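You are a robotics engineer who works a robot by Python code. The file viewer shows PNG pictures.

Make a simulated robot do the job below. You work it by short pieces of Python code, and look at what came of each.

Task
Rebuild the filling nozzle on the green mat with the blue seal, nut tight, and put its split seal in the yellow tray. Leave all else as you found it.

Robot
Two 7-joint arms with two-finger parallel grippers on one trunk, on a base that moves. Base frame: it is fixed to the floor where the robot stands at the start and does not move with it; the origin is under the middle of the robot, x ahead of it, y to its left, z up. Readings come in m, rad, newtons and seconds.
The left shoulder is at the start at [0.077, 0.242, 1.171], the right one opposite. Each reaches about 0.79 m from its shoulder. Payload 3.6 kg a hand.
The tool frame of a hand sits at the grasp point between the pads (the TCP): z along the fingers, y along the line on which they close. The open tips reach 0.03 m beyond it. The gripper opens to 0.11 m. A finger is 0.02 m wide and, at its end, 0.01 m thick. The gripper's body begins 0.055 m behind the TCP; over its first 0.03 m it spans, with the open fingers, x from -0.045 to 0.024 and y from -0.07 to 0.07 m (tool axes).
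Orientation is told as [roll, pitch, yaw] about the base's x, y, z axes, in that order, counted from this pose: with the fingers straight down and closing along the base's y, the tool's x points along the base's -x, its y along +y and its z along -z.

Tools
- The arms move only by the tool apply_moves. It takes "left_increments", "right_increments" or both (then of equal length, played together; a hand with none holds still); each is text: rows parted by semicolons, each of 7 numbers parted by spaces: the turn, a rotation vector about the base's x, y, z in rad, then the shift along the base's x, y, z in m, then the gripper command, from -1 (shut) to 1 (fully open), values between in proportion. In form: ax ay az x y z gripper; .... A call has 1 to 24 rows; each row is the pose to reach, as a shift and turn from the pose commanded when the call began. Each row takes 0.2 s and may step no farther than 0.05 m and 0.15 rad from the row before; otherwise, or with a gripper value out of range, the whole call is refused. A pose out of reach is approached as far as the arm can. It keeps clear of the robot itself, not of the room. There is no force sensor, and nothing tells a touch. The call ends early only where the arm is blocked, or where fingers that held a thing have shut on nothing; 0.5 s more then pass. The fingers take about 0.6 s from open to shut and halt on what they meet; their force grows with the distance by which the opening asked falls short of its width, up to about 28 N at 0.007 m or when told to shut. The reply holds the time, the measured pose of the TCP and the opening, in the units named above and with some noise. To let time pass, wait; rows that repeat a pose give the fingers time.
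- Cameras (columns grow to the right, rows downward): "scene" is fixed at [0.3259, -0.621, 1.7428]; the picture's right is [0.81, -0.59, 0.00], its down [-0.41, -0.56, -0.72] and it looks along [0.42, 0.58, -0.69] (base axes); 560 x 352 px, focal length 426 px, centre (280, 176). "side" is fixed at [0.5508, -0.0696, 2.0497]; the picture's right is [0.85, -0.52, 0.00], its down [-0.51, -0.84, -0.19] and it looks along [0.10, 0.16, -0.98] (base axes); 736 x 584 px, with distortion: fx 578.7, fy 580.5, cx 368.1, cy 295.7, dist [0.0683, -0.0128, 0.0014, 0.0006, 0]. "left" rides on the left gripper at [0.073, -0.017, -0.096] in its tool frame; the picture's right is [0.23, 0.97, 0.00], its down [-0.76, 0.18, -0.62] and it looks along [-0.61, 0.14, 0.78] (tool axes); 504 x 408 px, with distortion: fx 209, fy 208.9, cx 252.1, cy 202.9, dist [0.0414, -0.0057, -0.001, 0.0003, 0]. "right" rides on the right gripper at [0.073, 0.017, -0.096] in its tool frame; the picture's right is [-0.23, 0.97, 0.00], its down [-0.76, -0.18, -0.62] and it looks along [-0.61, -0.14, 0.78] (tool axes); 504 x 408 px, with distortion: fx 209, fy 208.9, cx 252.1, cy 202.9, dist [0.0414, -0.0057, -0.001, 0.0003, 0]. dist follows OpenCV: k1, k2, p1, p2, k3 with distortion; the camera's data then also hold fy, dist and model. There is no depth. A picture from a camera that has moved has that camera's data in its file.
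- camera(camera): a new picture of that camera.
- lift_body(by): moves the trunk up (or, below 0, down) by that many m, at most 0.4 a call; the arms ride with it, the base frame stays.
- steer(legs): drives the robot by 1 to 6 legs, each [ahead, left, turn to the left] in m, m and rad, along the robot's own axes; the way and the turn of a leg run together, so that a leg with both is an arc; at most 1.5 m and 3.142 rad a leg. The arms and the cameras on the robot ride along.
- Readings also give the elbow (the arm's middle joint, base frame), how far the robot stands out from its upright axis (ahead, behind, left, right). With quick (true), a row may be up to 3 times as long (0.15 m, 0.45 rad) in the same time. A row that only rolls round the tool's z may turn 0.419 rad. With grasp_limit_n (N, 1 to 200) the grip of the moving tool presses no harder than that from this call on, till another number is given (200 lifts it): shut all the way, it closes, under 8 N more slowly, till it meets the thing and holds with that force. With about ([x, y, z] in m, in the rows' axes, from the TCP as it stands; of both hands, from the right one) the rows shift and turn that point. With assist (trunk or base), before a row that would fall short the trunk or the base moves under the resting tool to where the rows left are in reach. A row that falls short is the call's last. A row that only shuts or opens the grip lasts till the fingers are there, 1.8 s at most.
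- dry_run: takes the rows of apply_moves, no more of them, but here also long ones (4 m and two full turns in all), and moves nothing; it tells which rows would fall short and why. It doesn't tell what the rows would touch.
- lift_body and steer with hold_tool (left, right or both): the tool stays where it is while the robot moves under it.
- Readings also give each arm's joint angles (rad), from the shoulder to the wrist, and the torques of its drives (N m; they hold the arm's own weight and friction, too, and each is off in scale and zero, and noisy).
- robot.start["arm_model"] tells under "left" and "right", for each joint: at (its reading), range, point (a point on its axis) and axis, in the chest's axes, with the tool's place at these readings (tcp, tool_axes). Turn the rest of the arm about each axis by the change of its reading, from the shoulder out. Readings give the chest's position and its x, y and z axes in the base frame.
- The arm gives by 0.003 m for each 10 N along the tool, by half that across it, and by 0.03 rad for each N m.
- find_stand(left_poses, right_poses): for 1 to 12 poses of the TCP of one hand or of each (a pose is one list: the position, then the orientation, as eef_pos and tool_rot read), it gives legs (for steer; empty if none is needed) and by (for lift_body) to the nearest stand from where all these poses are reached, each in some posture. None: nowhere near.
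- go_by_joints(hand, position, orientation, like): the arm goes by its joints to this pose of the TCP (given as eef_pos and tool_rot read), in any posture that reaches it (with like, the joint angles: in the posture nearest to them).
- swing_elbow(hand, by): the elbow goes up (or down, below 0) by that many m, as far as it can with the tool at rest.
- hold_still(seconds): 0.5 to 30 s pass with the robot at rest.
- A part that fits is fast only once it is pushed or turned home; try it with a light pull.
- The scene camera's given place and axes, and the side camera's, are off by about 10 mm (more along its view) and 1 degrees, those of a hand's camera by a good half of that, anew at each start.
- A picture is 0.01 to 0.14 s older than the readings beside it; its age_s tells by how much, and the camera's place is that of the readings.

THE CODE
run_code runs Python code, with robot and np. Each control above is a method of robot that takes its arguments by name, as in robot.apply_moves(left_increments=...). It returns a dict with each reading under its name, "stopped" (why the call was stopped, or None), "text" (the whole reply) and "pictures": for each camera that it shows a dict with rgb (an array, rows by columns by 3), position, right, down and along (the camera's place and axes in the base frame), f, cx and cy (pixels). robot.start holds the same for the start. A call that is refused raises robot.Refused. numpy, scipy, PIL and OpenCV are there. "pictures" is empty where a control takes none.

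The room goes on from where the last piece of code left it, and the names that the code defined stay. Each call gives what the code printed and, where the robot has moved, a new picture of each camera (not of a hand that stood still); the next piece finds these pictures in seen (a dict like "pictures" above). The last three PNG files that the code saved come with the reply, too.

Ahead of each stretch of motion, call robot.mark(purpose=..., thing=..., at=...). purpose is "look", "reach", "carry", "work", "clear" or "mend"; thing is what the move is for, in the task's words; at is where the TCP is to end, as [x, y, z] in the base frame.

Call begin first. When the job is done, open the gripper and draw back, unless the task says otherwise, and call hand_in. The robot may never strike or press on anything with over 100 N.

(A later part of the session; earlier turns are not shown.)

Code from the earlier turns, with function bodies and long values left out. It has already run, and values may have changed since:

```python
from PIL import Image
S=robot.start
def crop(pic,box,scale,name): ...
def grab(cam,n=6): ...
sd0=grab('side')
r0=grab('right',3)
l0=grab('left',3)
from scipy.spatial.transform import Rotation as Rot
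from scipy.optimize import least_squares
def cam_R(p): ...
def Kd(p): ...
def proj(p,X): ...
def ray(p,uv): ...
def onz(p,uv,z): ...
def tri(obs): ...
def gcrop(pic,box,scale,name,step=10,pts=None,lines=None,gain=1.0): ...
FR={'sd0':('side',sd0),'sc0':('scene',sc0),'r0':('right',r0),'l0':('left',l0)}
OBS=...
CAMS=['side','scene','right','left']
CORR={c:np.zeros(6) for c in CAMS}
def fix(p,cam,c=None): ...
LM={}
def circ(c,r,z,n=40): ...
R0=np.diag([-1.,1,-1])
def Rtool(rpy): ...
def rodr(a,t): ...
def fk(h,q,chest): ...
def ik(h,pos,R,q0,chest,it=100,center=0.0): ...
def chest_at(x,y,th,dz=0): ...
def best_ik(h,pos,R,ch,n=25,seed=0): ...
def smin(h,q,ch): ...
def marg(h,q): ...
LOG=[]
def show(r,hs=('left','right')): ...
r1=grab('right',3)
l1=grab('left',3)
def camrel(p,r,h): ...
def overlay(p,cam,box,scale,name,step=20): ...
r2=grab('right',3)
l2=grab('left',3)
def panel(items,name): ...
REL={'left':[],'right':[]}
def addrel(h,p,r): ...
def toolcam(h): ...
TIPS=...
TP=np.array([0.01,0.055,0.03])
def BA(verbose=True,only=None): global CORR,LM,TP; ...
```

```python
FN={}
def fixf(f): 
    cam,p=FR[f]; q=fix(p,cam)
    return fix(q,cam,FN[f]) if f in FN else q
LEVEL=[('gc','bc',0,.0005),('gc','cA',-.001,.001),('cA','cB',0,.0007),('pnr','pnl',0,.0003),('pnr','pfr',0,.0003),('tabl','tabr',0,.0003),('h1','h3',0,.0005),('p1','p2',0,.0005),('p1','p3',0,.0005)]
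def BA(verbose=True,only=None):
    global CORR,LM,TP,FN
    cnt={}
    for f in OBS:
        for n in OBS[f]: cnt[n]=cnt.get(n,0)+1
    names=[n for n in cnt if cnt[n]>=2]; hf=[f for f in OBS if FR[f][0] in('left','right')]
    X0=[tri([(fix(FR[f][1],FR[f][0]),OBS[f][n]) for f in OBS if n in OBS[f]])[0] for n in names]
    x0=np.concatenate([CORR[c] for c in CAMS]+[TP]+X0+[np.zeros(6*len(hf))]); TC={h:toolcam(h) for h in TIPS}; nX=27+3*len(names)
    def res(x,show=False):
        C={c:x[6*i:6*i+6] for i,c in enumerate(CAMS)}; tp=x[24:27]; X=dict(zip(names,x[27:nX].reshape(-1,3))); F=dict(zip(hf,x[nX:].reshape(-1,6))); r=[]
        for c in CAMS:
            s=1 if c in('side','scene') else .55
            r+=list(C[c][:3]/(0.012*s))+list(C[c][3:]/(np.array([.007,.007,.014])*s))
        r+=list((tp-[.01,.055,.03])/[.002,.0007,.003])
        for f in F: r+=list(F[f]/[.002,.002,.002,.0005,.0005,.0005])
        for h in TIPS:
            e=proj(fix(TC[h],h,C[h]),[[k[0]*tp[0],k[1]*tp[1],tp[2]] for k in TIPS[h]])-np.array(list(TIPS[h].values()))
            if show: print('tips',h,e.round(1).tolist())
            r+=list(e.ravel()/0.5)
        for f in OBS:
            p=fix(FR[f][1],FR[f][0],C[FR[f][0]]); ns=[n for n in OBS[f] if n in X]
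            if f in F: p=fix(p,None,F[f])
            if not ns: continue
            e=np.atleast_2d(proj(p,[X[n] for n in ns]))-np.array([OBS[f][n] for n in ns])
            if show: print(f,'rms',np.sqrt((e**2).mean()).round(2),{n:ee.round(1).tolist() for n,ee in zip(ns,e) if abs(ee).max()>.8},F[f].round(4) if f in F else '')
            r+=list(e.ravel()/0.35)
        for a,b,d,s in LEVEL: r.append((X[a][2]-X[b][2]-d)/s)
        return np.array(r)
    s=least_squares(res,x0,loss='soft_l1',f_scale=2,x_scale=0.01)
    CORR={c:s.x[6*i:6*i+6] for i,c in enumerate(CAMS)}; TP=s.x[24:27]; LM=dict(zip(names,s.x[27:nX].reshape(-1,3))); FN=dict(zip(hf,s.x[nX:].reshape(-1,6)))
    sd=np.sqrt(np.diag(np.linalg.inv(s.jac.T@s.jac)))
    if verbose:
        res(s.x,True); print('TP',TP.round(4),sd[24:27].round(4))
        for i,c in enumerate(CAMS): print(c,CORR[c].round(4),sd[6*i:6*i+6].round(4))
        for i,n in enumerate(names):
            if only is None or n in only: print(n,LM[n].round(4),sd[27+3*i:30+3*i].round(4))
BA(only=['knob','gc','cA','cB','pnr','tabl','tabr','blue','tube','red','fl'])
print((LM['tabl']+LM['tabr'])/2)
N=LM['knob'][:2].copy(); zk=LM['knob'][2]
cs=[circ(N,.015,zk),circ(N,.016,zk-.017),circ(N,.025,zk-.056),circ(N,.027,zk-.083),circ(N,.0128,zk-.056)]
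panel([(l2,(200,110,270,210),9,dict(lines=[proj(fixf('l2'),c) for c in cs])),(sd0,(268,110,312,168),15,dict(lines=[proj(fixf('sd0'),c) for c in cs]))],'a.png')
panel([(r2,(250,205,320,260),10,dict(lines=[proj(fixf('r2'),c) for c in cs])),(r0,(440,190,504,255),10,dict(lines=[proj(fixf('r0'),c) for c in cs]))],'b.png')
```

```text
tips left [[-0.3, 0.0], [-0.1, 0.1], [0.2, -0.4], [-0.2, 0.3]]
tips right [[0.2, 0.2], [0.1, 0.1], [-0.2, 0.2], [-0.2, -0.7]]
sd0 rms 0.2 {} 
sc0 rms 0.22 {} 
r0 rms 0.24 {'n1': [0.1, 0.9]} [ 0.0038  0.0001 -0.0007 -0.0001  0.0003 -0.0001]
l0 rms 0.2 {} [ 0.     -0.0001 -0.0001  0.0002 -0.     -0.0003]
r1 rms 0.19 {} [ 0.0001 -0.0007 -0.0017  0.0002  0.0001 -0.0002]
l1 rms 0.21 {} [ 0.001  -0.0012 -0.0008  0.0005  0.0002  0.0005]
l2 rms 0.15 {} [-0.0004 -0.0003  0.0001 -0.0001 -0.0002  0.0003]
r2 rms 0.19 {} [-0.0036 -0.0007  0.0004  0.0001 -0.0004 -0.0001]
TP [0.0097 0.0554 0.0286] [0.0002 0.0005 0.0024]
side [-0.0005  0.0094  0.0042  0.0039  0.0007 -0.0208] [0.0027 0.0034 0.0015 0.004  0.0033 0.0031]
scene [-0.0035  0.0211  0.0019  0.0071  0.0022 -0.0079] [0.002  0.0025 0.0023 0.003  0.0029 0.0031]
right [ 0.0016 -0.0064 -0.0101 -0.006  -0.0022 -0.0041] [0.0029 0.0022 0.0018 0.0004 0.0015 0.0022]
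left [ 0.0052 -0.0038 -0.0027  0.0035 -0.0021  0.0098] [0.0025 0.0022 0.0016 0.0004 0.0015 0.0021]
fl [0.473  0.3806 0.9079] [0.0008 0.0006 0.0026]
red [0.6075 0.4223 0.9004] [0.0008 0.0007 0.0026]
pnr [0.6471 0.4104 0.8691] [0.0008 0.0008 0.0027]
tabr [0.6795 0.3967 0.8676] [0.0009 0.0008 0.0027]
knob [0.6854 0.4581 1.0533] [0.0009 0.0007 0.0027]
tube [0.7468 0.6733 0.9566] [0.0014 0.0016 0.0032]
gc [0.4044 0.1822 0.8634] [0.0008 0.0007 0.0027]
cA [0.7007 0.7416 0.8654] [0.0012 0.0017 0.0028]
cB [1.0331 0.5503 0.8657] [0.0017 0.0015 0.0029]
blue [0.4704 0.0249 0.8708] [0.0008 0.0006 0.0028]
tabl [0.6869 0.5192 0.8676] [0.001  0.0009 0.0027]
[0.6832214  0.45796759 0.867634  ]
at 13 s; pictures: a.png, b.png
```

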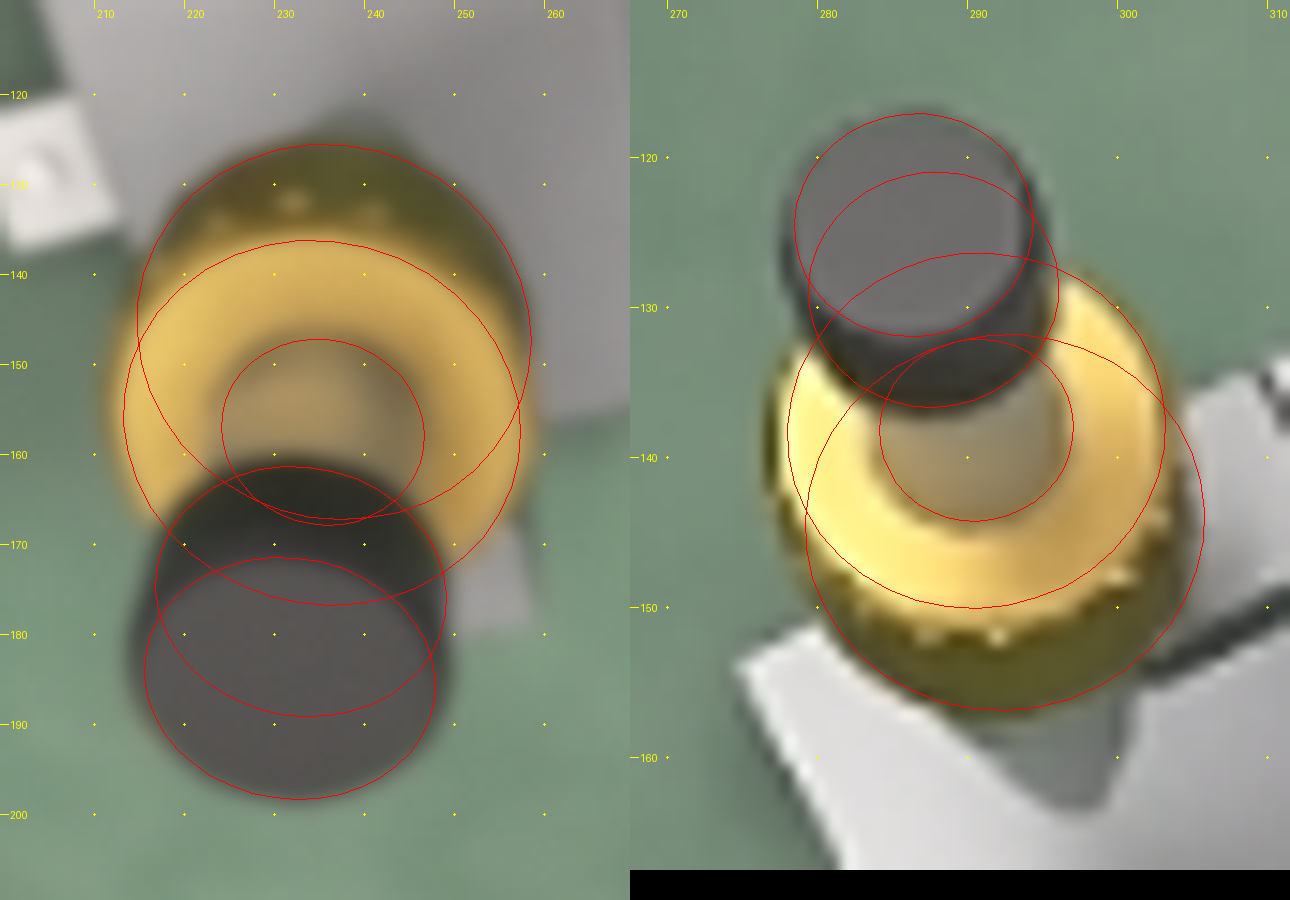

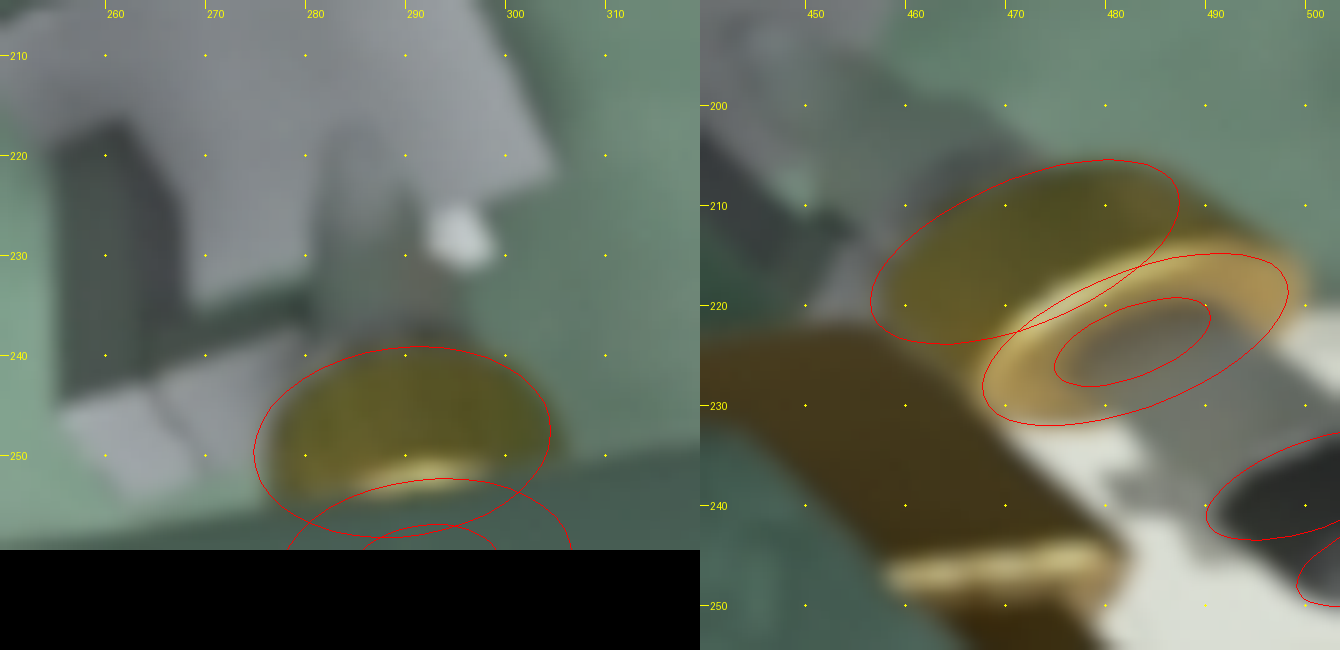

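```python
CMD={'left':dict(p=np.array([0.6512,0.4853,1.1294]),yaw=-0.534,tilt=np.zeros(3),g=1.0),
     'right':dict(p=np.array([0.6251,0.2295,1.1195]),yaw=1.266,tilt=np.zeros(3),g=1.0)}
def G(w): return 2*w/0.11-1
def Rcmd(yaw,tilt): return Rot.from_rotvec(tilt)*Rot.from_rotvec([0,0,yaw])
def rounded(P,rad):
    P=[np.array(p,float) for p in P]; out=[P[0]]
    for i in range(1,len(P)-1):
        a,b,c=P[i-1],P[i],P[i+1]; la=np.linalg.norm(b-a); lc=np.linalg.norm(c-b)
        ra=rad[i-1] if np.ndim(rad) else rad
        d=min(ra,la*(1 if i==1 else .5),lc*(1 if i==len(P)-2 else .5)); A=b+(a-b)/la*d; C=b+(c-b)/lc*d
        out+=[(1-t)**2*A+2*t*(1-t)*b+t*t*C for t in np.linspace(0,1,12)]
    return np.array(out+[P[-1]])
def path(h,wps,n,yaw=None,g=None,tilt=None,rad=0.03,yr=(0,1),gr=(0,0.6),ease=0.8):
    c=CMD[h]; P=rounded([c['p']]+list(wps),rad); s=np.r_[0,np.cumsum(np.linalg.norm(np.diff(P,axis=0),axis=1))]+np.arange(len(P))*1e-12
    yaw=c['yaw'] if yaw is None else yaw; g=c['g'] if g is None else g; tilt=c['tilt'] if tilt is None else np.array(tilt,float); out=[]
    for t in np.arange(1,n+1)/n:
        u=(1-ease)*t+ease*(3*t*t-2*t**3); ty=np.clip((t-yr[0])/(yr[1]-yr[0]),0,1); tg=np.clip((t-gr[0])/(gr[1]-gr[0]),0,1)
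        out.append(dict(p=np.array([np.interp(u*s[-1],s,P[:,k]) for k in range(3)]),yaw=c['yaw']+ty*(yaw-c['yaw']),tilt=c['tilt']+ty*(tilt-c['tilt']),g=c['g']+tg*(g-c['g'])))
    return out
def rows(h,L):
    c=CMD[h]; Ri=Rcmd(c['yaw'],c['tilt']).inv(); o=[]
    for w in L:
        if np.allclose(w['tilt'],0) and np.allclose(c['tilt'],0): rv=[0,0,w['yaw']-c['yaw']]
        else: rv=(Rcmd(w['yaw'],w['tilt'])*Ri).as_rotvec()
        o.append(' '.join('%.5f'%v for v in [*rv,*(w['p']-c['p']),w['g']]))
    return '; '.join(o)
def go(dry=False,quiet=False,**kw):
    hs=[h for h in('left','right') if h in kw]; args={k:v for k,v in kw.items() if k not in hs}
    for h in hs: args[h+'_increments']=rows(h,kw[h])
    if dry:
        r=robot.dry_run(**args); print('dry:',r['text']); return r
    r=robot.apply_moves(**args)
    for h in hs: CMD[h]=dict(kw[h][-1])
    show(r,hs)
    extra=[k for k in r if k not in S]
    if extra or r['stopped']: print('EXTRA',{k:r[k] for k in extra})
    for h in hs: print('    err mm',((np.array(r[h+'_eef_pos'])-CMD[h]['p'])*1000).round(1),'yaw err',round((r[h+'_tool_rot'][2]-CMD[h]['yaw']+np.pi)%(2*np.pi)-np.pi,3))
    return r
N=np.array([0.6845,0.458])
robot.mark(purpose='reach',thing='needle of the filling nozzle',at=[*N,1.058])
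r=go(left=path('left',[[*N,1.10],[*N,1.058]],7,g=G(0.056),gr=(0.2,0.9),rad=0.02))
```

```text
stopped: None clock 15.1
  left [0.6824, 0.4576, 1.0587] [-0.003, 0.001, -0.533] open 0.0561 
    q [2.03, 0.208, -1.724, 1.468, 2.45, -1.831, 1.306] tq [11.87, 1.16, 9.04, -1.99, 0.06, -0.05, -0.03] elb [0.5695, 0.7207, 1.2567]
EXTRA {"left joints allow a turn about the tool's z of": [4.887, -2.094]}
    err mm [-2.1 -0.4  0.7] yaw err 0.001
at 15 s; pictures: scene, left, side
```

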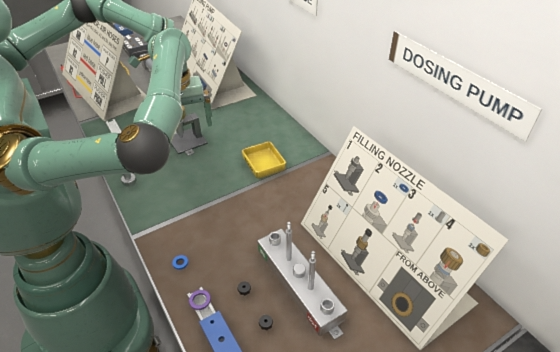

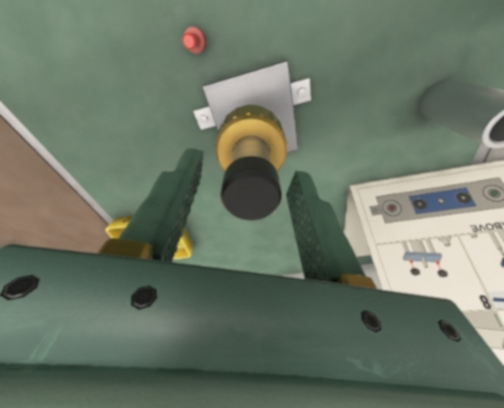

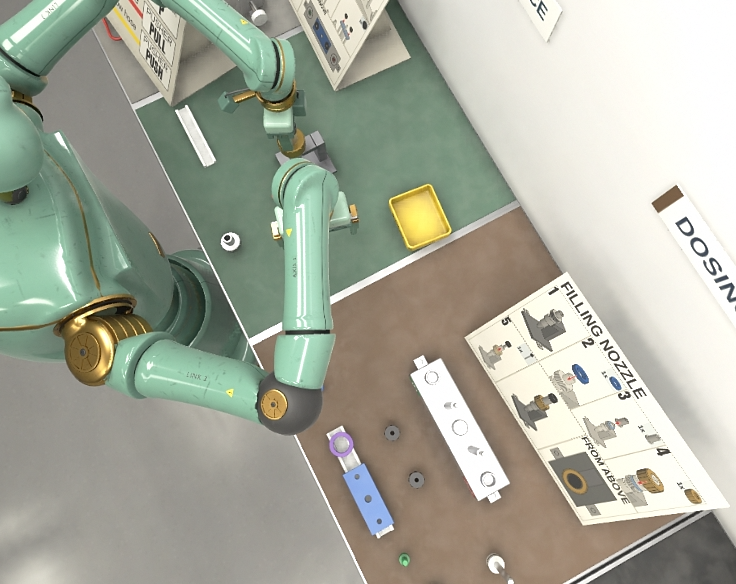

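```python
print(r['text'])
l3=grab('left',3); addrel('left',l3,r); print(camrel(l3,r,'left')[0])
overlay(l3,'left',(170,20,330,230),6,'a.png',10)
def tipl(h,w):
    tc=fix(toolcam(h),h); return [proj(tc,[[.0097,s*w/2,-0.02],[.0097,s*w/2,TP[2]],[-.0097,s*w/2,TP[2]],[-.0097,s*w/2,-.02]]) for s in(1,-1)]
tc=fix(toolcam('left'),'left')
gcrop(l3,(170,95,330,230),8,'b.png',lines=tipl('left',.0561)+[proj(tc,circ([0,0],rr_,z)) for rr_,z in[(.015,.005),(.0165,.022),(.025,.061)]],gain=1.3)
```

```text
clock: 15.1
left_eef_pos: [0.6824, 0.4576, 1.0587]
left_tool_rot: [-0.003, 0.001, -0.533]
left_opening: 0.0561
left_joint angles: [2.03, 0.208, -1.724, 1.468, 2.45, -1.831, 1.306]
left_joint torques: [11.87, 1.16, 9.04, -1.99, 0.06, -0.05, -0.03]
left_elbow: [0.5695, 0.7207, 1.2567]
right_eef_pos: [0.6238, 0.227, 1.1196]
right_tool_rot: [-0.005, -0.003, 1.267]
right_opening: 0.1101
right_joint angles: [2.149, 0.84, -1.639, 1.906, -1.951, 2.108, 2.199]
right_joint torques: [11.84, -1.51, 7.75, -1.68, -0.03, -0.06, 0.01]
right_elbow: [0.4539, -0.0045, 1.2609]
left joints allow a turn about the tool's z of: [4.887, -2.094]
trunk travel left (down, up): [-0.286, 0.477]
robot x, y, heading: [0.182, 0.4563, -0.034]
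stands out: [0.554, 0.273, 0.343, 0.52]
chest position: [0.2414, 0.4571, 1.173]
chest axes: [[0.9864, -0.0337, -0.1607], [0.0341, 0.9994, 0.0001], [0.1606, -0.0056, 0.987]]
[ 0.0702 -0.0169 -0.0968]
a.png {'red': [187.4, 40.4], 'pnr': [201.5, 85.9], 'pnl': [286.1, 60.3], 'pfr': [229.5, 163.5], 'tabr': [203.5, 117.2], 'knob': [248.9, 196.7], 'tabl': [300.2, 90.8]}
at 15 s; pictures: a.png, b.png
```

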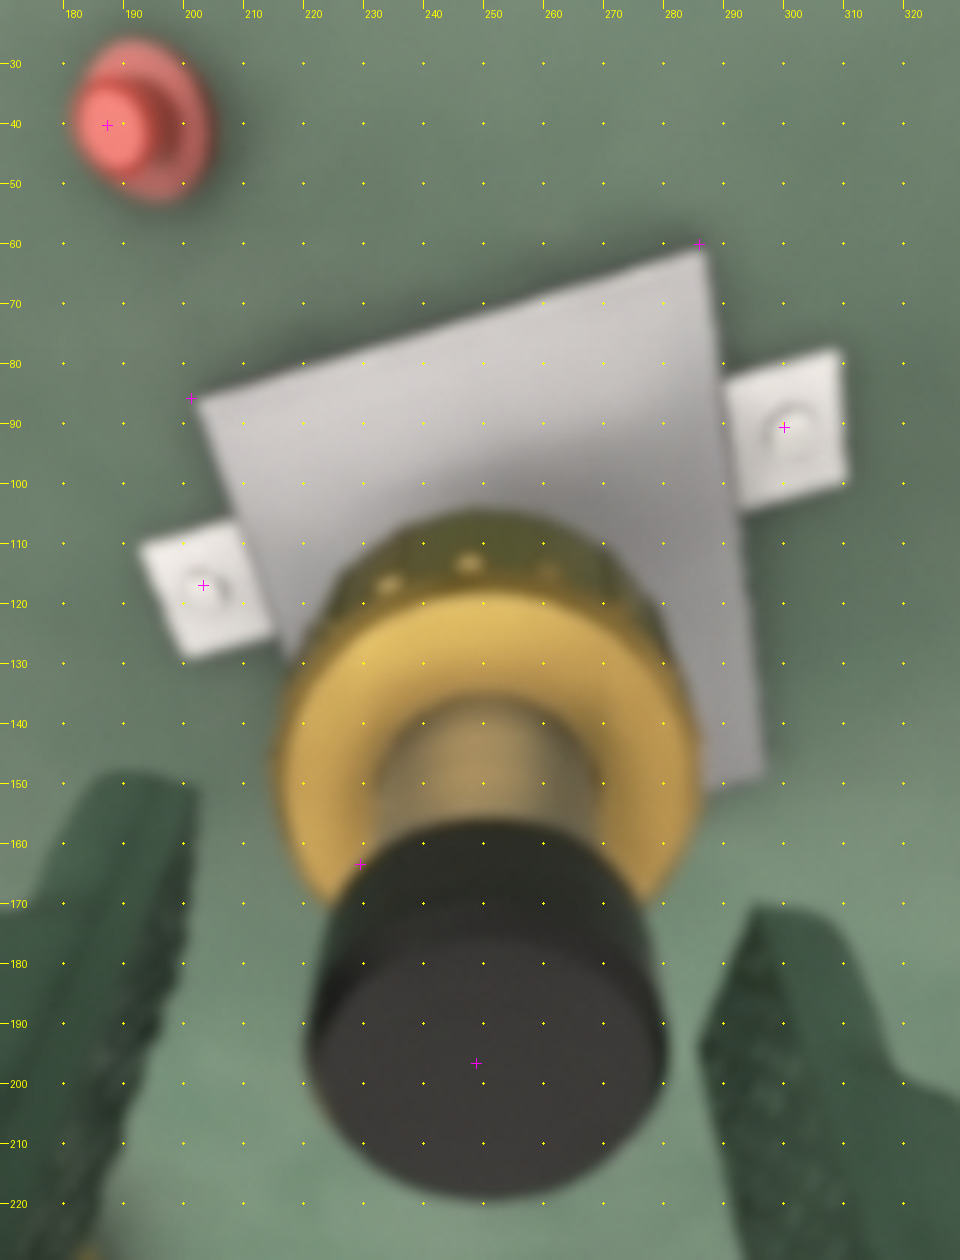

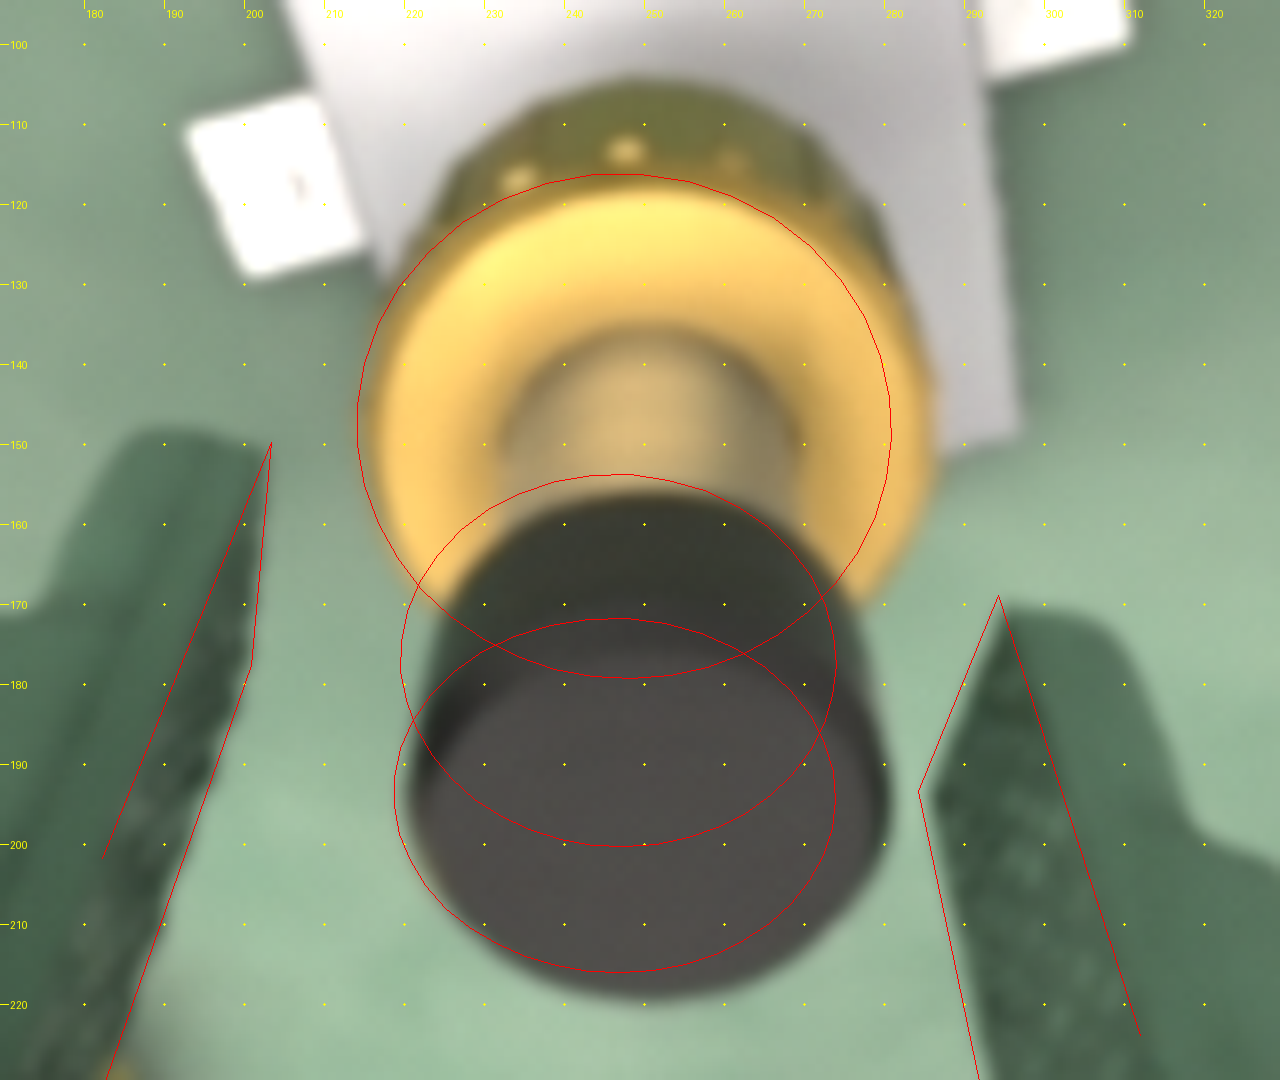

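```python
FR['l3']=('left',l3)
OBS['l3']=dict(red=(188,41),pnr=(201.9,86.3),pnl=(287.2,60.5),tabr=(203.7,117.7),tabl=(301.3,91.3),pfl=(297,148.8),knob=(250.6,199.2))
BA(only=['knob','gc','pnr','tabl','tabr','blue'])
print((LM['tabl']+LM['tabr'])/2)
tc=fix(toolcam('left'),'left')
for z in (0.003,0.005,0.007): print(onz(tc,(250.6,199.2),z))
def toolpose(f):
    h=FR[f][0]; w=fixf(f); t=fix(toolcam(h),h); R=cam_R(w).T@cam_R(t); return w['position']-R@t['position'],R
p,R=toolpose('l3'); print(p,Rot.from_matrix(R@R0).as_euler('xyz'), R.T@(LM['knob']-p))
```

```text
tips left [[-0.3, 0.0], [-0.1, 0.1], [0.2, -0.4], [-0.2, 0.3]]
tips right [[0.1, 0.2], [0.1, 0.1], [-0.2, 0.2], [-0.2, -0.7]]
sd0 rms 0.2 {} 
sc0 rms 0.22 {} 
r0 rms 0.25 {'n1': [0.1, 0.9]} [ 0.0035 -0.0001 -0.0009 -0.0001  0.0003 -0.    ]
l0 rms 0.21 {} [ 0.0002 -0.0003  0.0001  0.0003  0.     -0.0003]
r1 rms 0.19 {} [-0.     -0.0004 -0.0014  0.0001  0.0001 -0.0002]
l1 rms 0.21 {} [ 0.001  -0.0012 -0.0011  0.0006  0.0002  0.0003]
l2 rms 0.14 {} [-0.0009 -0.0007  0.0002  0.0001  0.0002  0.0001]
r2 rms 0.19 {} [-0.0031 -0.0005  0.0005  0.0001 -0.0004 -0.0001]
l3 rms 0.1 {} [ 0.0004  0.0005 -0.0002 -0.0004 -0.0006  0.0003]
TP [0.0097 0.0554 0.0285] [0.0002 0.0005 0.0024]
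side [-0.0006  0.0085  0.0045  0.0029  0.0003 -0.0216] [0.0026 0.0033 0.0015 0.004  0.0032 0.0031]
scene [-0.0039  0.0209  0.0023  0.0071  0.0021 -0.0087] [0.002  0.0025 0.0023 0.003  0.0029 0.0031]
right [ 0.0021 -0.0067 -0.0102 -0.0061 -0.0022 -0.0042] [0.0029 0.0021 0.0018 0.0004 0.0015 0.0022]
left [ 0.007  -0.0044 -0.0027  0.0034 -0.0028  0.0098] [0.0025 0.0021 0.0016 0.0004 0.0015 0.0022]
pnr [0.6473 0.4107 0.8693] [0.0008 0.0007 0.0026]
tabr [0.6797 0.3969 0.868 ] [0.0008 0.0007 0.0026]
knob [0.6855 0.4585 1.0539] [0.0009 0.0005 0.0027]
gc [0.4046 0.1826 0.8632] [0.0008 0.0006 0.0027]
blue [0.4705 0.0252 0.8707] [0.0008 0.0006 0.0028]
tabl [0.6872 0.5198 0.868 ] [0.0009 0.0008 0.0027]
[0.68345544 0.458349   0.8679917 ]
[0.00028519 0.00227195 0.003     ]
[-0.00123406  0.00261735  0.005     ]
[-0.00275331  0.00296275  0.007     ]
[0.6827444  0.4571161  1.05963536] [-0.00469027  0.00078319 -0.53350675] [-0.00164046  0.00264473  0.00571185]
at 15 s; pictures: none, as the robot has not moved
```

```python
CMD['left']['p']=np.array([0.6826,0.4572,1.059]); CMD['right']['p']=np.array([0.6235,0.2272,1.1196])
NL=np.array([0.6850,0.4586])
robot.mark(purpose='reach',thing='needle of the filling nozzle',at=[*NL,1.058])
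L=path('left',[[*NL,1.058]],2,g=G(0.042),gr=(0,1)); L.append(dict(L[-1],g=-1))
r=go(left=L)
l4=grab('left',2); addrel('left',l4,r)
```

```text
stopped: None clock 16.3
  left [0.6861, 0.4577, 1.0583] [-0.006, 0.002, -0.535] open 0.0323 
    q [2.025, 0.208, -1.723, 1.454, 2.452, -1.834, 1.295] tq [11.44, 0.89, 8.42, -2.38, -0.13, -0.02, -0.04] elb [0.5685, 0.721, 1.2569]
EXTRA {"left joints allow a turn about the tool's z of": [4.887, -2.094]}
    err mm [ 1.1 -0.9  0.3] yaw err -0.001
at 16 s; pictures: scene, left, side
```

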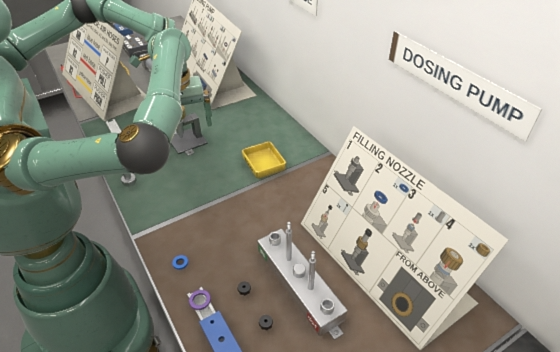

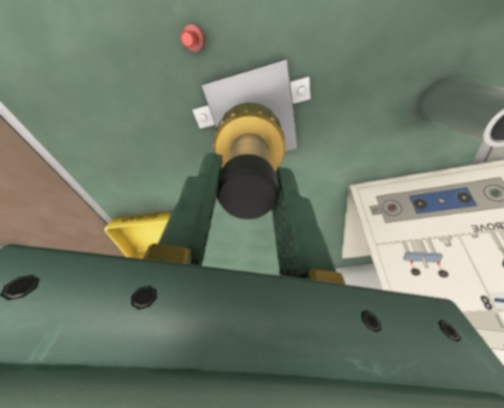

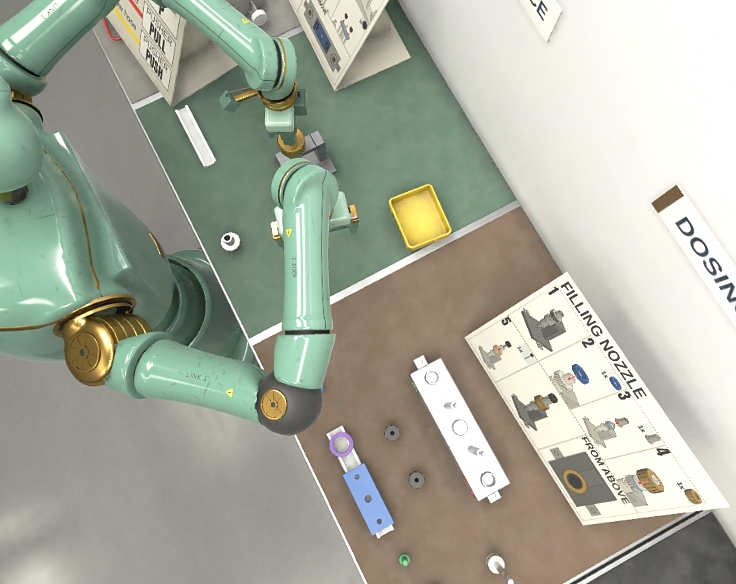

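```python
L=path('left',[[*NL,1.168]],10,ease=0.9)
go(left=L,dry=True)
robot.mark(purpose='work',thing='needle of the filling nozzle',at=[*NL,1.168])
r=go(left=L)
l5=grab('left',3); addrel('left',l5,r); sd5=grab('side',2); sc5=grab('scene',2)
panel([(l5,(190,60,300,230),6),(sd5,(240,70,330,170),8)],'a.png')
```

```text
dry: every row is in reach
stopped: None clock 18.6
  left [0.6854, 0.4577, 1.1697] [-0.005, 0.002, -0.535] open 0.0324 
    q [2.234, 0.157, -1.7, 1.281, 2.754, -2.053, 1.307] tq [11.36, 1.98, 7.51, -3.25, -0.18, -0.27, 0.0] elb [0.5445, 0.7082, 1.3168]
EXTRA {"left joints allow a turn about the tool's z of": [4.887, -1.92]}
    err mm [ 0.4 -0.9  1.7] yaw err -0.001
at 19 s; pictures: scene, left, side, a.png
```

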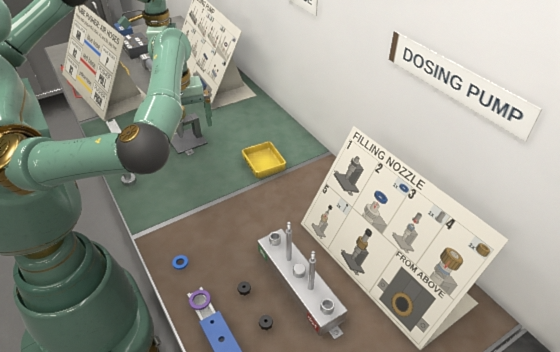

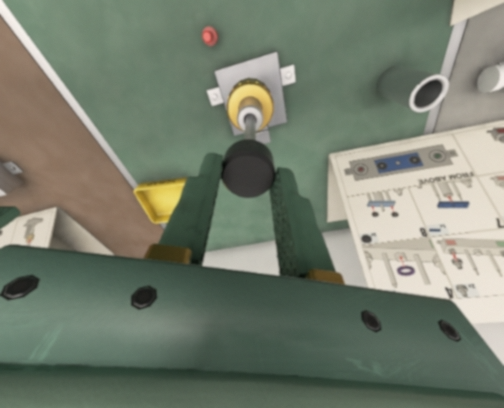

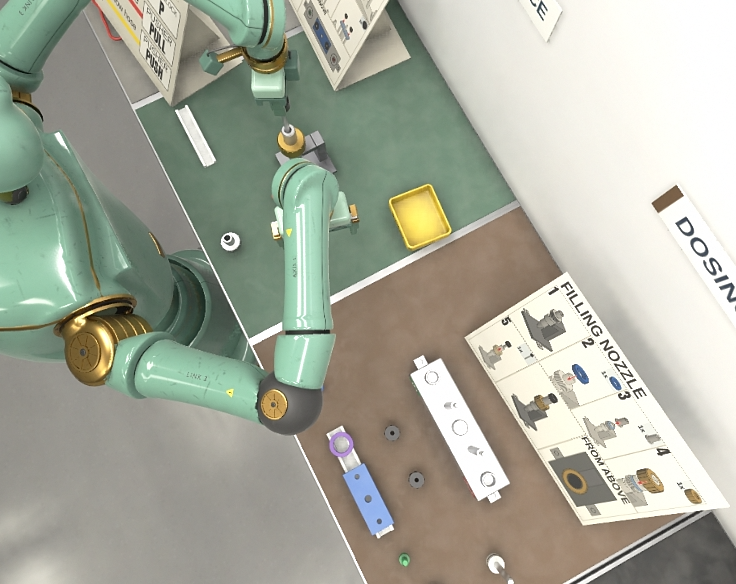

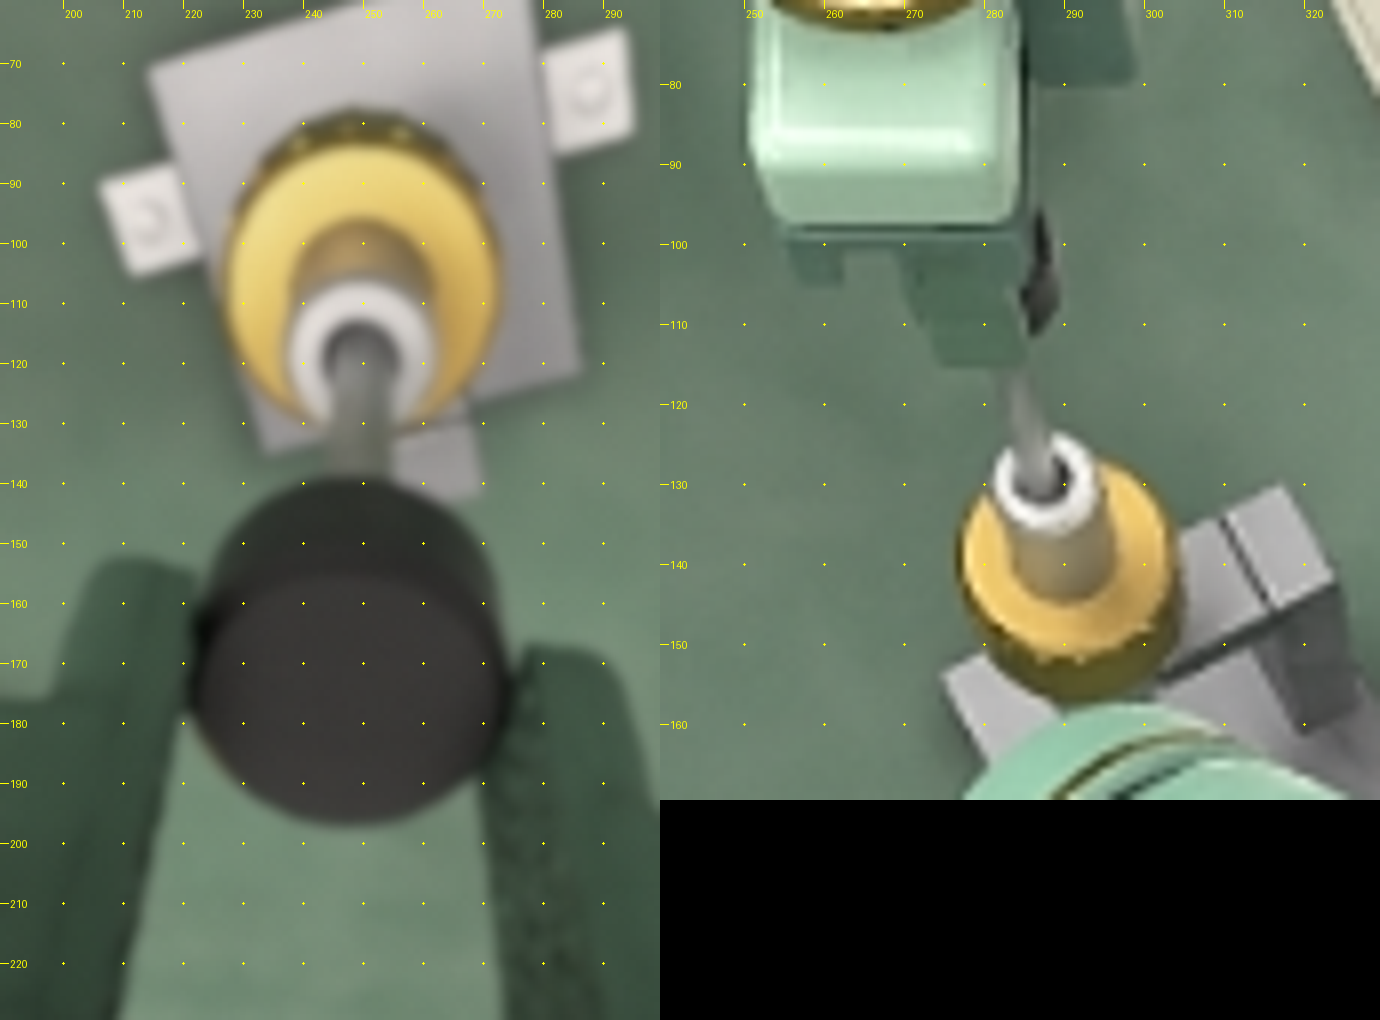

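```python
tc=fix(toolcam('left'),'left')
def knobl(x,y,z): return [proj(tc,circ([x,y],a_,z+b_)) for a_,b_ in[(.015,0),(.0168,.002),(.0168,.017)]]
panel([(l4,(205,95,295,230),8,dict(lines=tipl('left',.0323)+knobl(0,.0005,.005),gain=1.5)),(l5,(205,95,295,230),8,dict(lines=tipl('left',.0323)+knobl(0,.0005,.0235)+[proj(tc,circ([0,.0005],.0045,z)) for z in(.11,.135)],gain=1.5))],'a.png')
l5b=grab('left',1); print(np.abs(l5b['rgb']-l5['rgb'])[140:200,220:275].mean())
overlay(l5,'left',(190,15,320,150),8,'b.png',10)
print(r['text'])
```

```text
5.141885521885523
b.png {'red': [205.8, 35.3], 'pnr': [213.4, 70.1], 'pnl': [276.3, 50.3], 'pfr': [233.7, 134.2], 'tabr': [214.1, 95.2], 'knob': [249.2, 125.5], 'tabl': [287.5, 74.0], 'pfl': [285.9, 121.2]}
clock: 18.6
left_eef_pos: [0.6854, 0.4577, 1.1697]
left_tool_rot: [-0.005, 0.002, -0.535]
left_opening: 0.0324
left_joint angles: [2.234, 0.157, -1.7, 1.281, 2.754, -2.053, 1.307]
left_joint torques: [11.36, 1.98, 7.51, -3.25, -0.18, -0.27, 0.0]
left_elbow: [0.5445, 0.7082, 1.3168]
right_eef_pos: [0.6238, 0.2269, 1.1195]
right_tool_rot: [-0.005, -0.003, 1.267]
right_opening: 0.1101
right_joint angles: [2.149, 0.84, -1.639, 1.906, -1.951, 2.108, 2.199]
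right_joint torques: [11.81, -1.4, 7.55, -1.51, -0.01, 0.0, 0.02]
right_elbow: [0.4539, -0.0045, 1.2609]
left joints allow a turn about the tool's z of: [4.887, -1.92]
trunk travel left (down, up): [-0.286, 0.477]
robot x, y, heading: [0.182, 0.4563, -0.034]
stands out: [0.557, 0.273, 0.329, 0.52]
chest position: [0.2414, 0.457, 1.173]
chest axes: [[0.9864, -0.0336, -0.1608], [0.0341, 0.9994, 0.0002], [0.1607, -0.0056, 0.987]]
at 19 s; pictures: a.png, b.png
```

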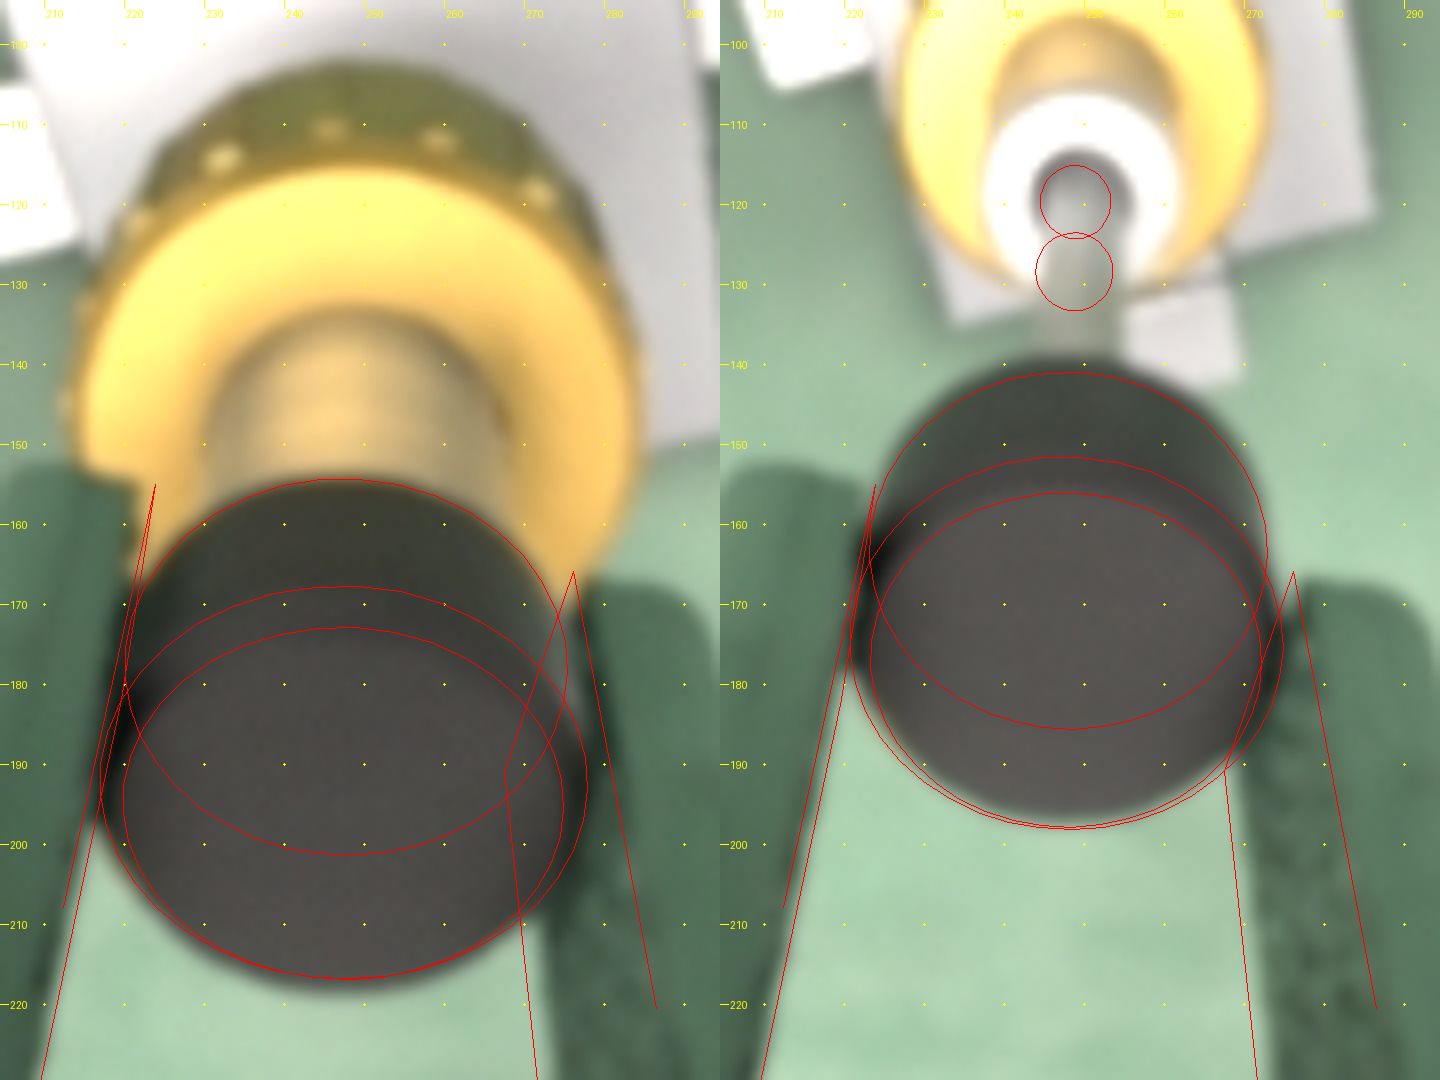

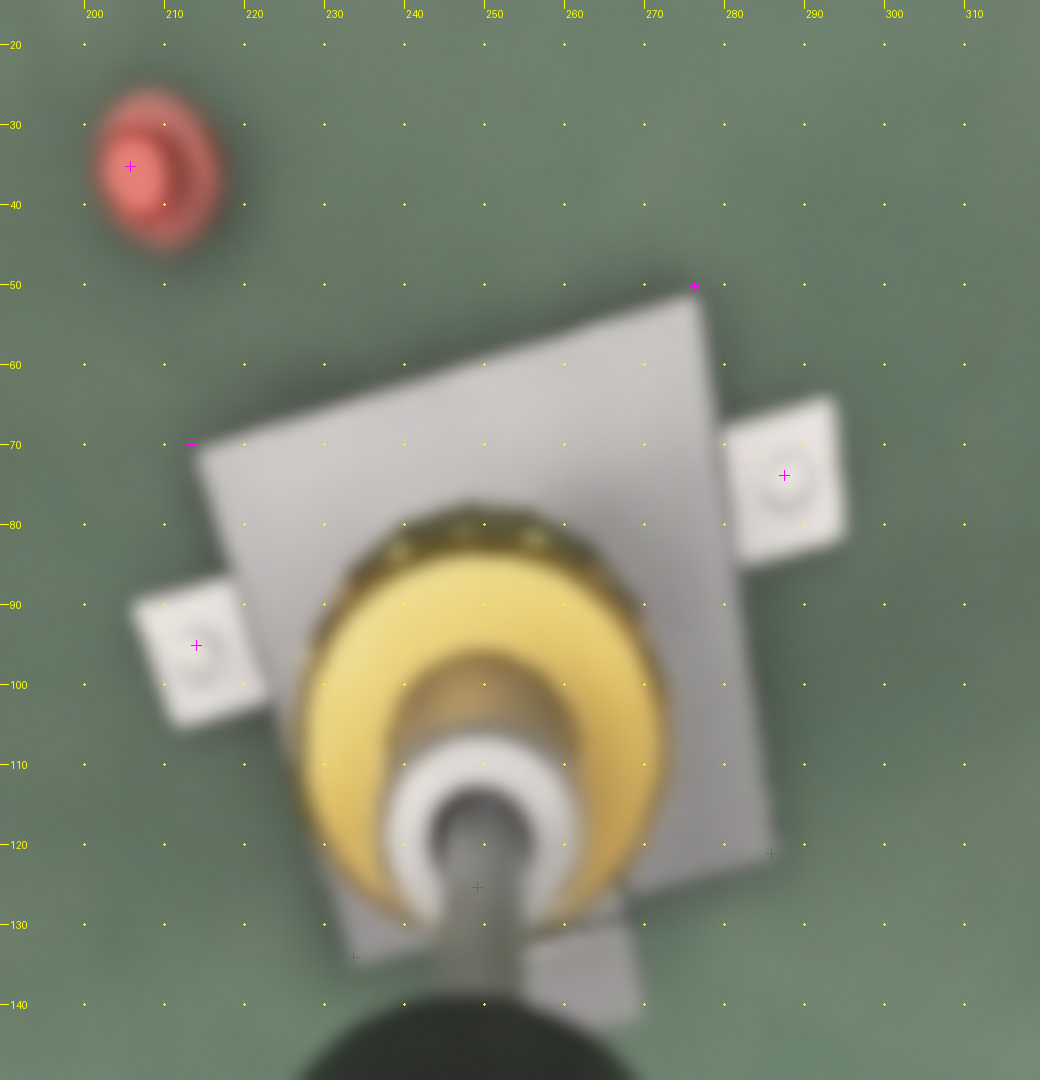

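```python
FR['l5']=('left',l5)
OBS['l5']=dict(red=(206.3,36.2),pnr=(213.7,71),pnl=(277,51),tabr=(214.3,96.2),tabl=(287.8,74.8),pfl=(286.5,121.8),pfr=(233.8,135.3),slv=(249.8,119.6))
OBS['sd0']['slv']=(287.7,129.6)
robot.mark(purpose='mend',thing='needle of the filling nozzle',at=[*NL,1.046])
r=go(left=path('left',[[*NL,1.0805]],9,ease=1.0))
l6=grab('left',2); addrel('left',l6,r)
gcrop(l6,(205,95,295,230),8,'a.png',lines=tipl('left',.0323)+knobl(0,.0005,.0245),gain=1.5)
```

```text
stopped: None clock 20.7
  left [0.6841, 0.4571, 1.0805] [-0.004, 0.002, -0.535] open 0.0324 
    q [2.072, 0.201, -1.721, 1.435, 2.51, -1.868, 1.297] tq [11.5, 1.73, 9.03, -2.3, -0.04, -0.13, 0.0] elb [0.5665, 0.7208, 1.2681]
EXTRA {"left joints allow a turn about the tool's z of": [4.887, -2.094]}
    err mm [-0.9 -1.5  0. ] yaw err -0.001
at 21 s; pictures: scene, left, side, a.png
```

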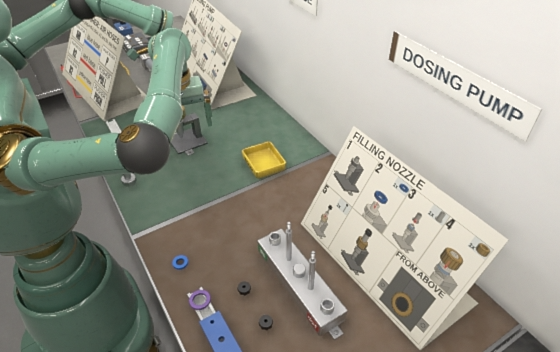

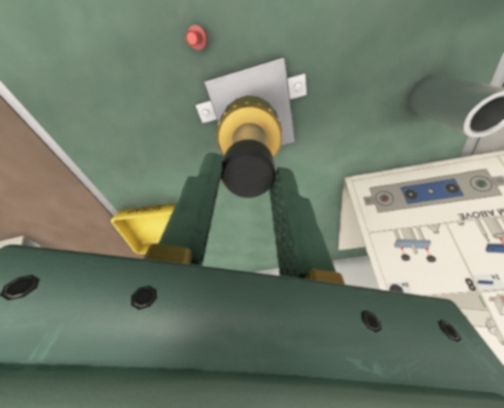

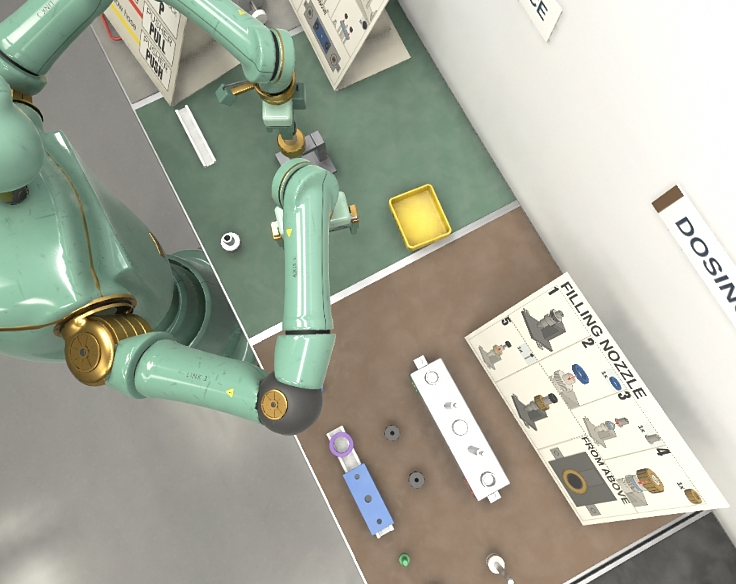

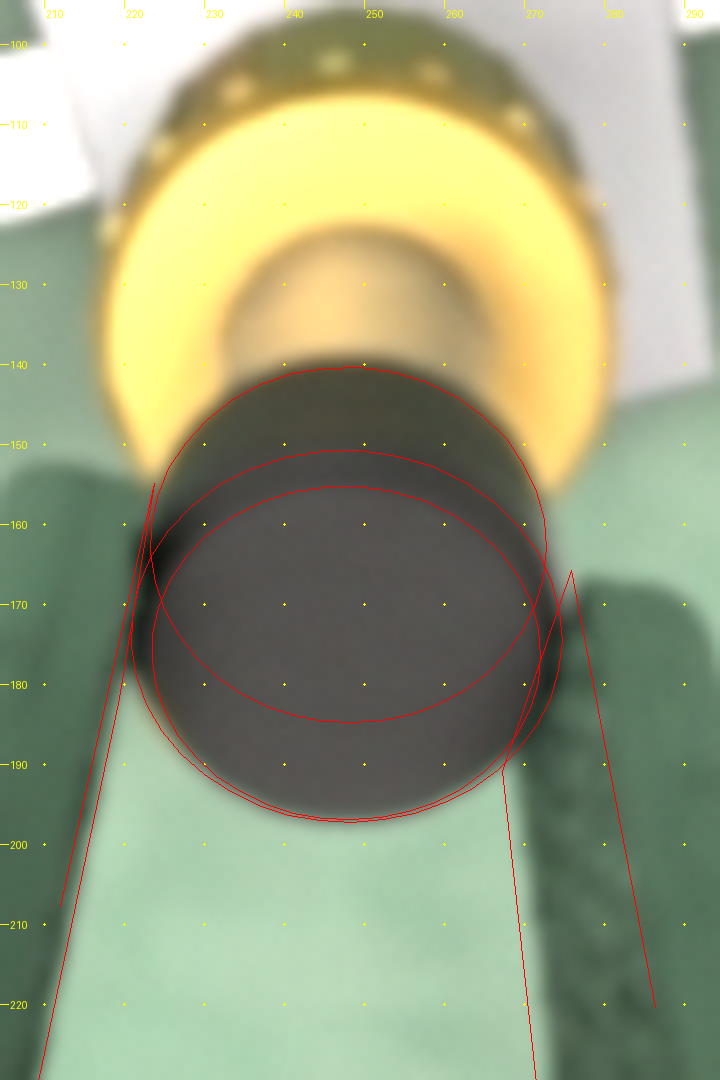

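```python
def seq(h,*steps):
    """steps: dicts of path() arguments, or ('g',value); chained from the present command"""
    keep=dict(CMD[h]); L=[]
    for s in steps:
        if isinstance(s,tuple): L.append(dict(CMD[h],g=s[1]))
        else: L+=path(h,**s)
        CMD[h]=dict(L[-1])
    CMD[h]=keep; return L
r=go(left=seq('left',('g',G(0.044)),dict(wps=[[*NL,1.048]],n=4),('g',-1)))
l7=grab('left',2); addrel('left',l7,r)
robot.mark(purpose='work',thing='needle of the filling nozzle',at=[*NL,1.16])
r=go(left=path('left',[[*NL,1.063]],6,ease=0.3))
l8=grab('left',2); addrel('left',l8,r)
panel([(p_,(205,110,295,245),8,dict(lines=tipl('left',.0323)+knobl(0,.0005,-.006),gain=1.5)) for p_ in(l7,l8)],'a.png')
```

```text
stopped: None clock 23.0
  left [0.6859, 0.4577, 1.0468] [-0.006, 0.005, -0.532] open 0.033 
    q [2.009, 0.206, -1.735, 1.459, 2.428, -1.813, 1.288] tq [11.76, 1.35, 9.33, -2.22, 0.04, -0.01, -0.01] elb [0.5703, 0.7245, 1.2518]
EXTRA {"left joints allow a turn about the tool's z of": [4.887, -2.094]}
    err mm [ 0.9 -0.9 -1.2] yaw err 0.002
stopped: None clock 24.5
  left [0.6851, 0.4585, 1.0626] [-0.006, 0.005, -0.532] open 0.033 
    q [2.037, 0.204, -1.728, 1.447, 2.464, -1.838, 1.29] tq [11.8, 1.4, 9.16, -2.57, 0.07, -0.13, -0.03] elb [0.5672, 0.725, 1.2598]
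EXTRA {"left joints allow a turn about the tool's z of": [4.887, -2.094]}
    err mm [ 0.1 -0.1 -0.4] yaw err 0.002
at 25 s; pictures: scene, left, side, a.png
```

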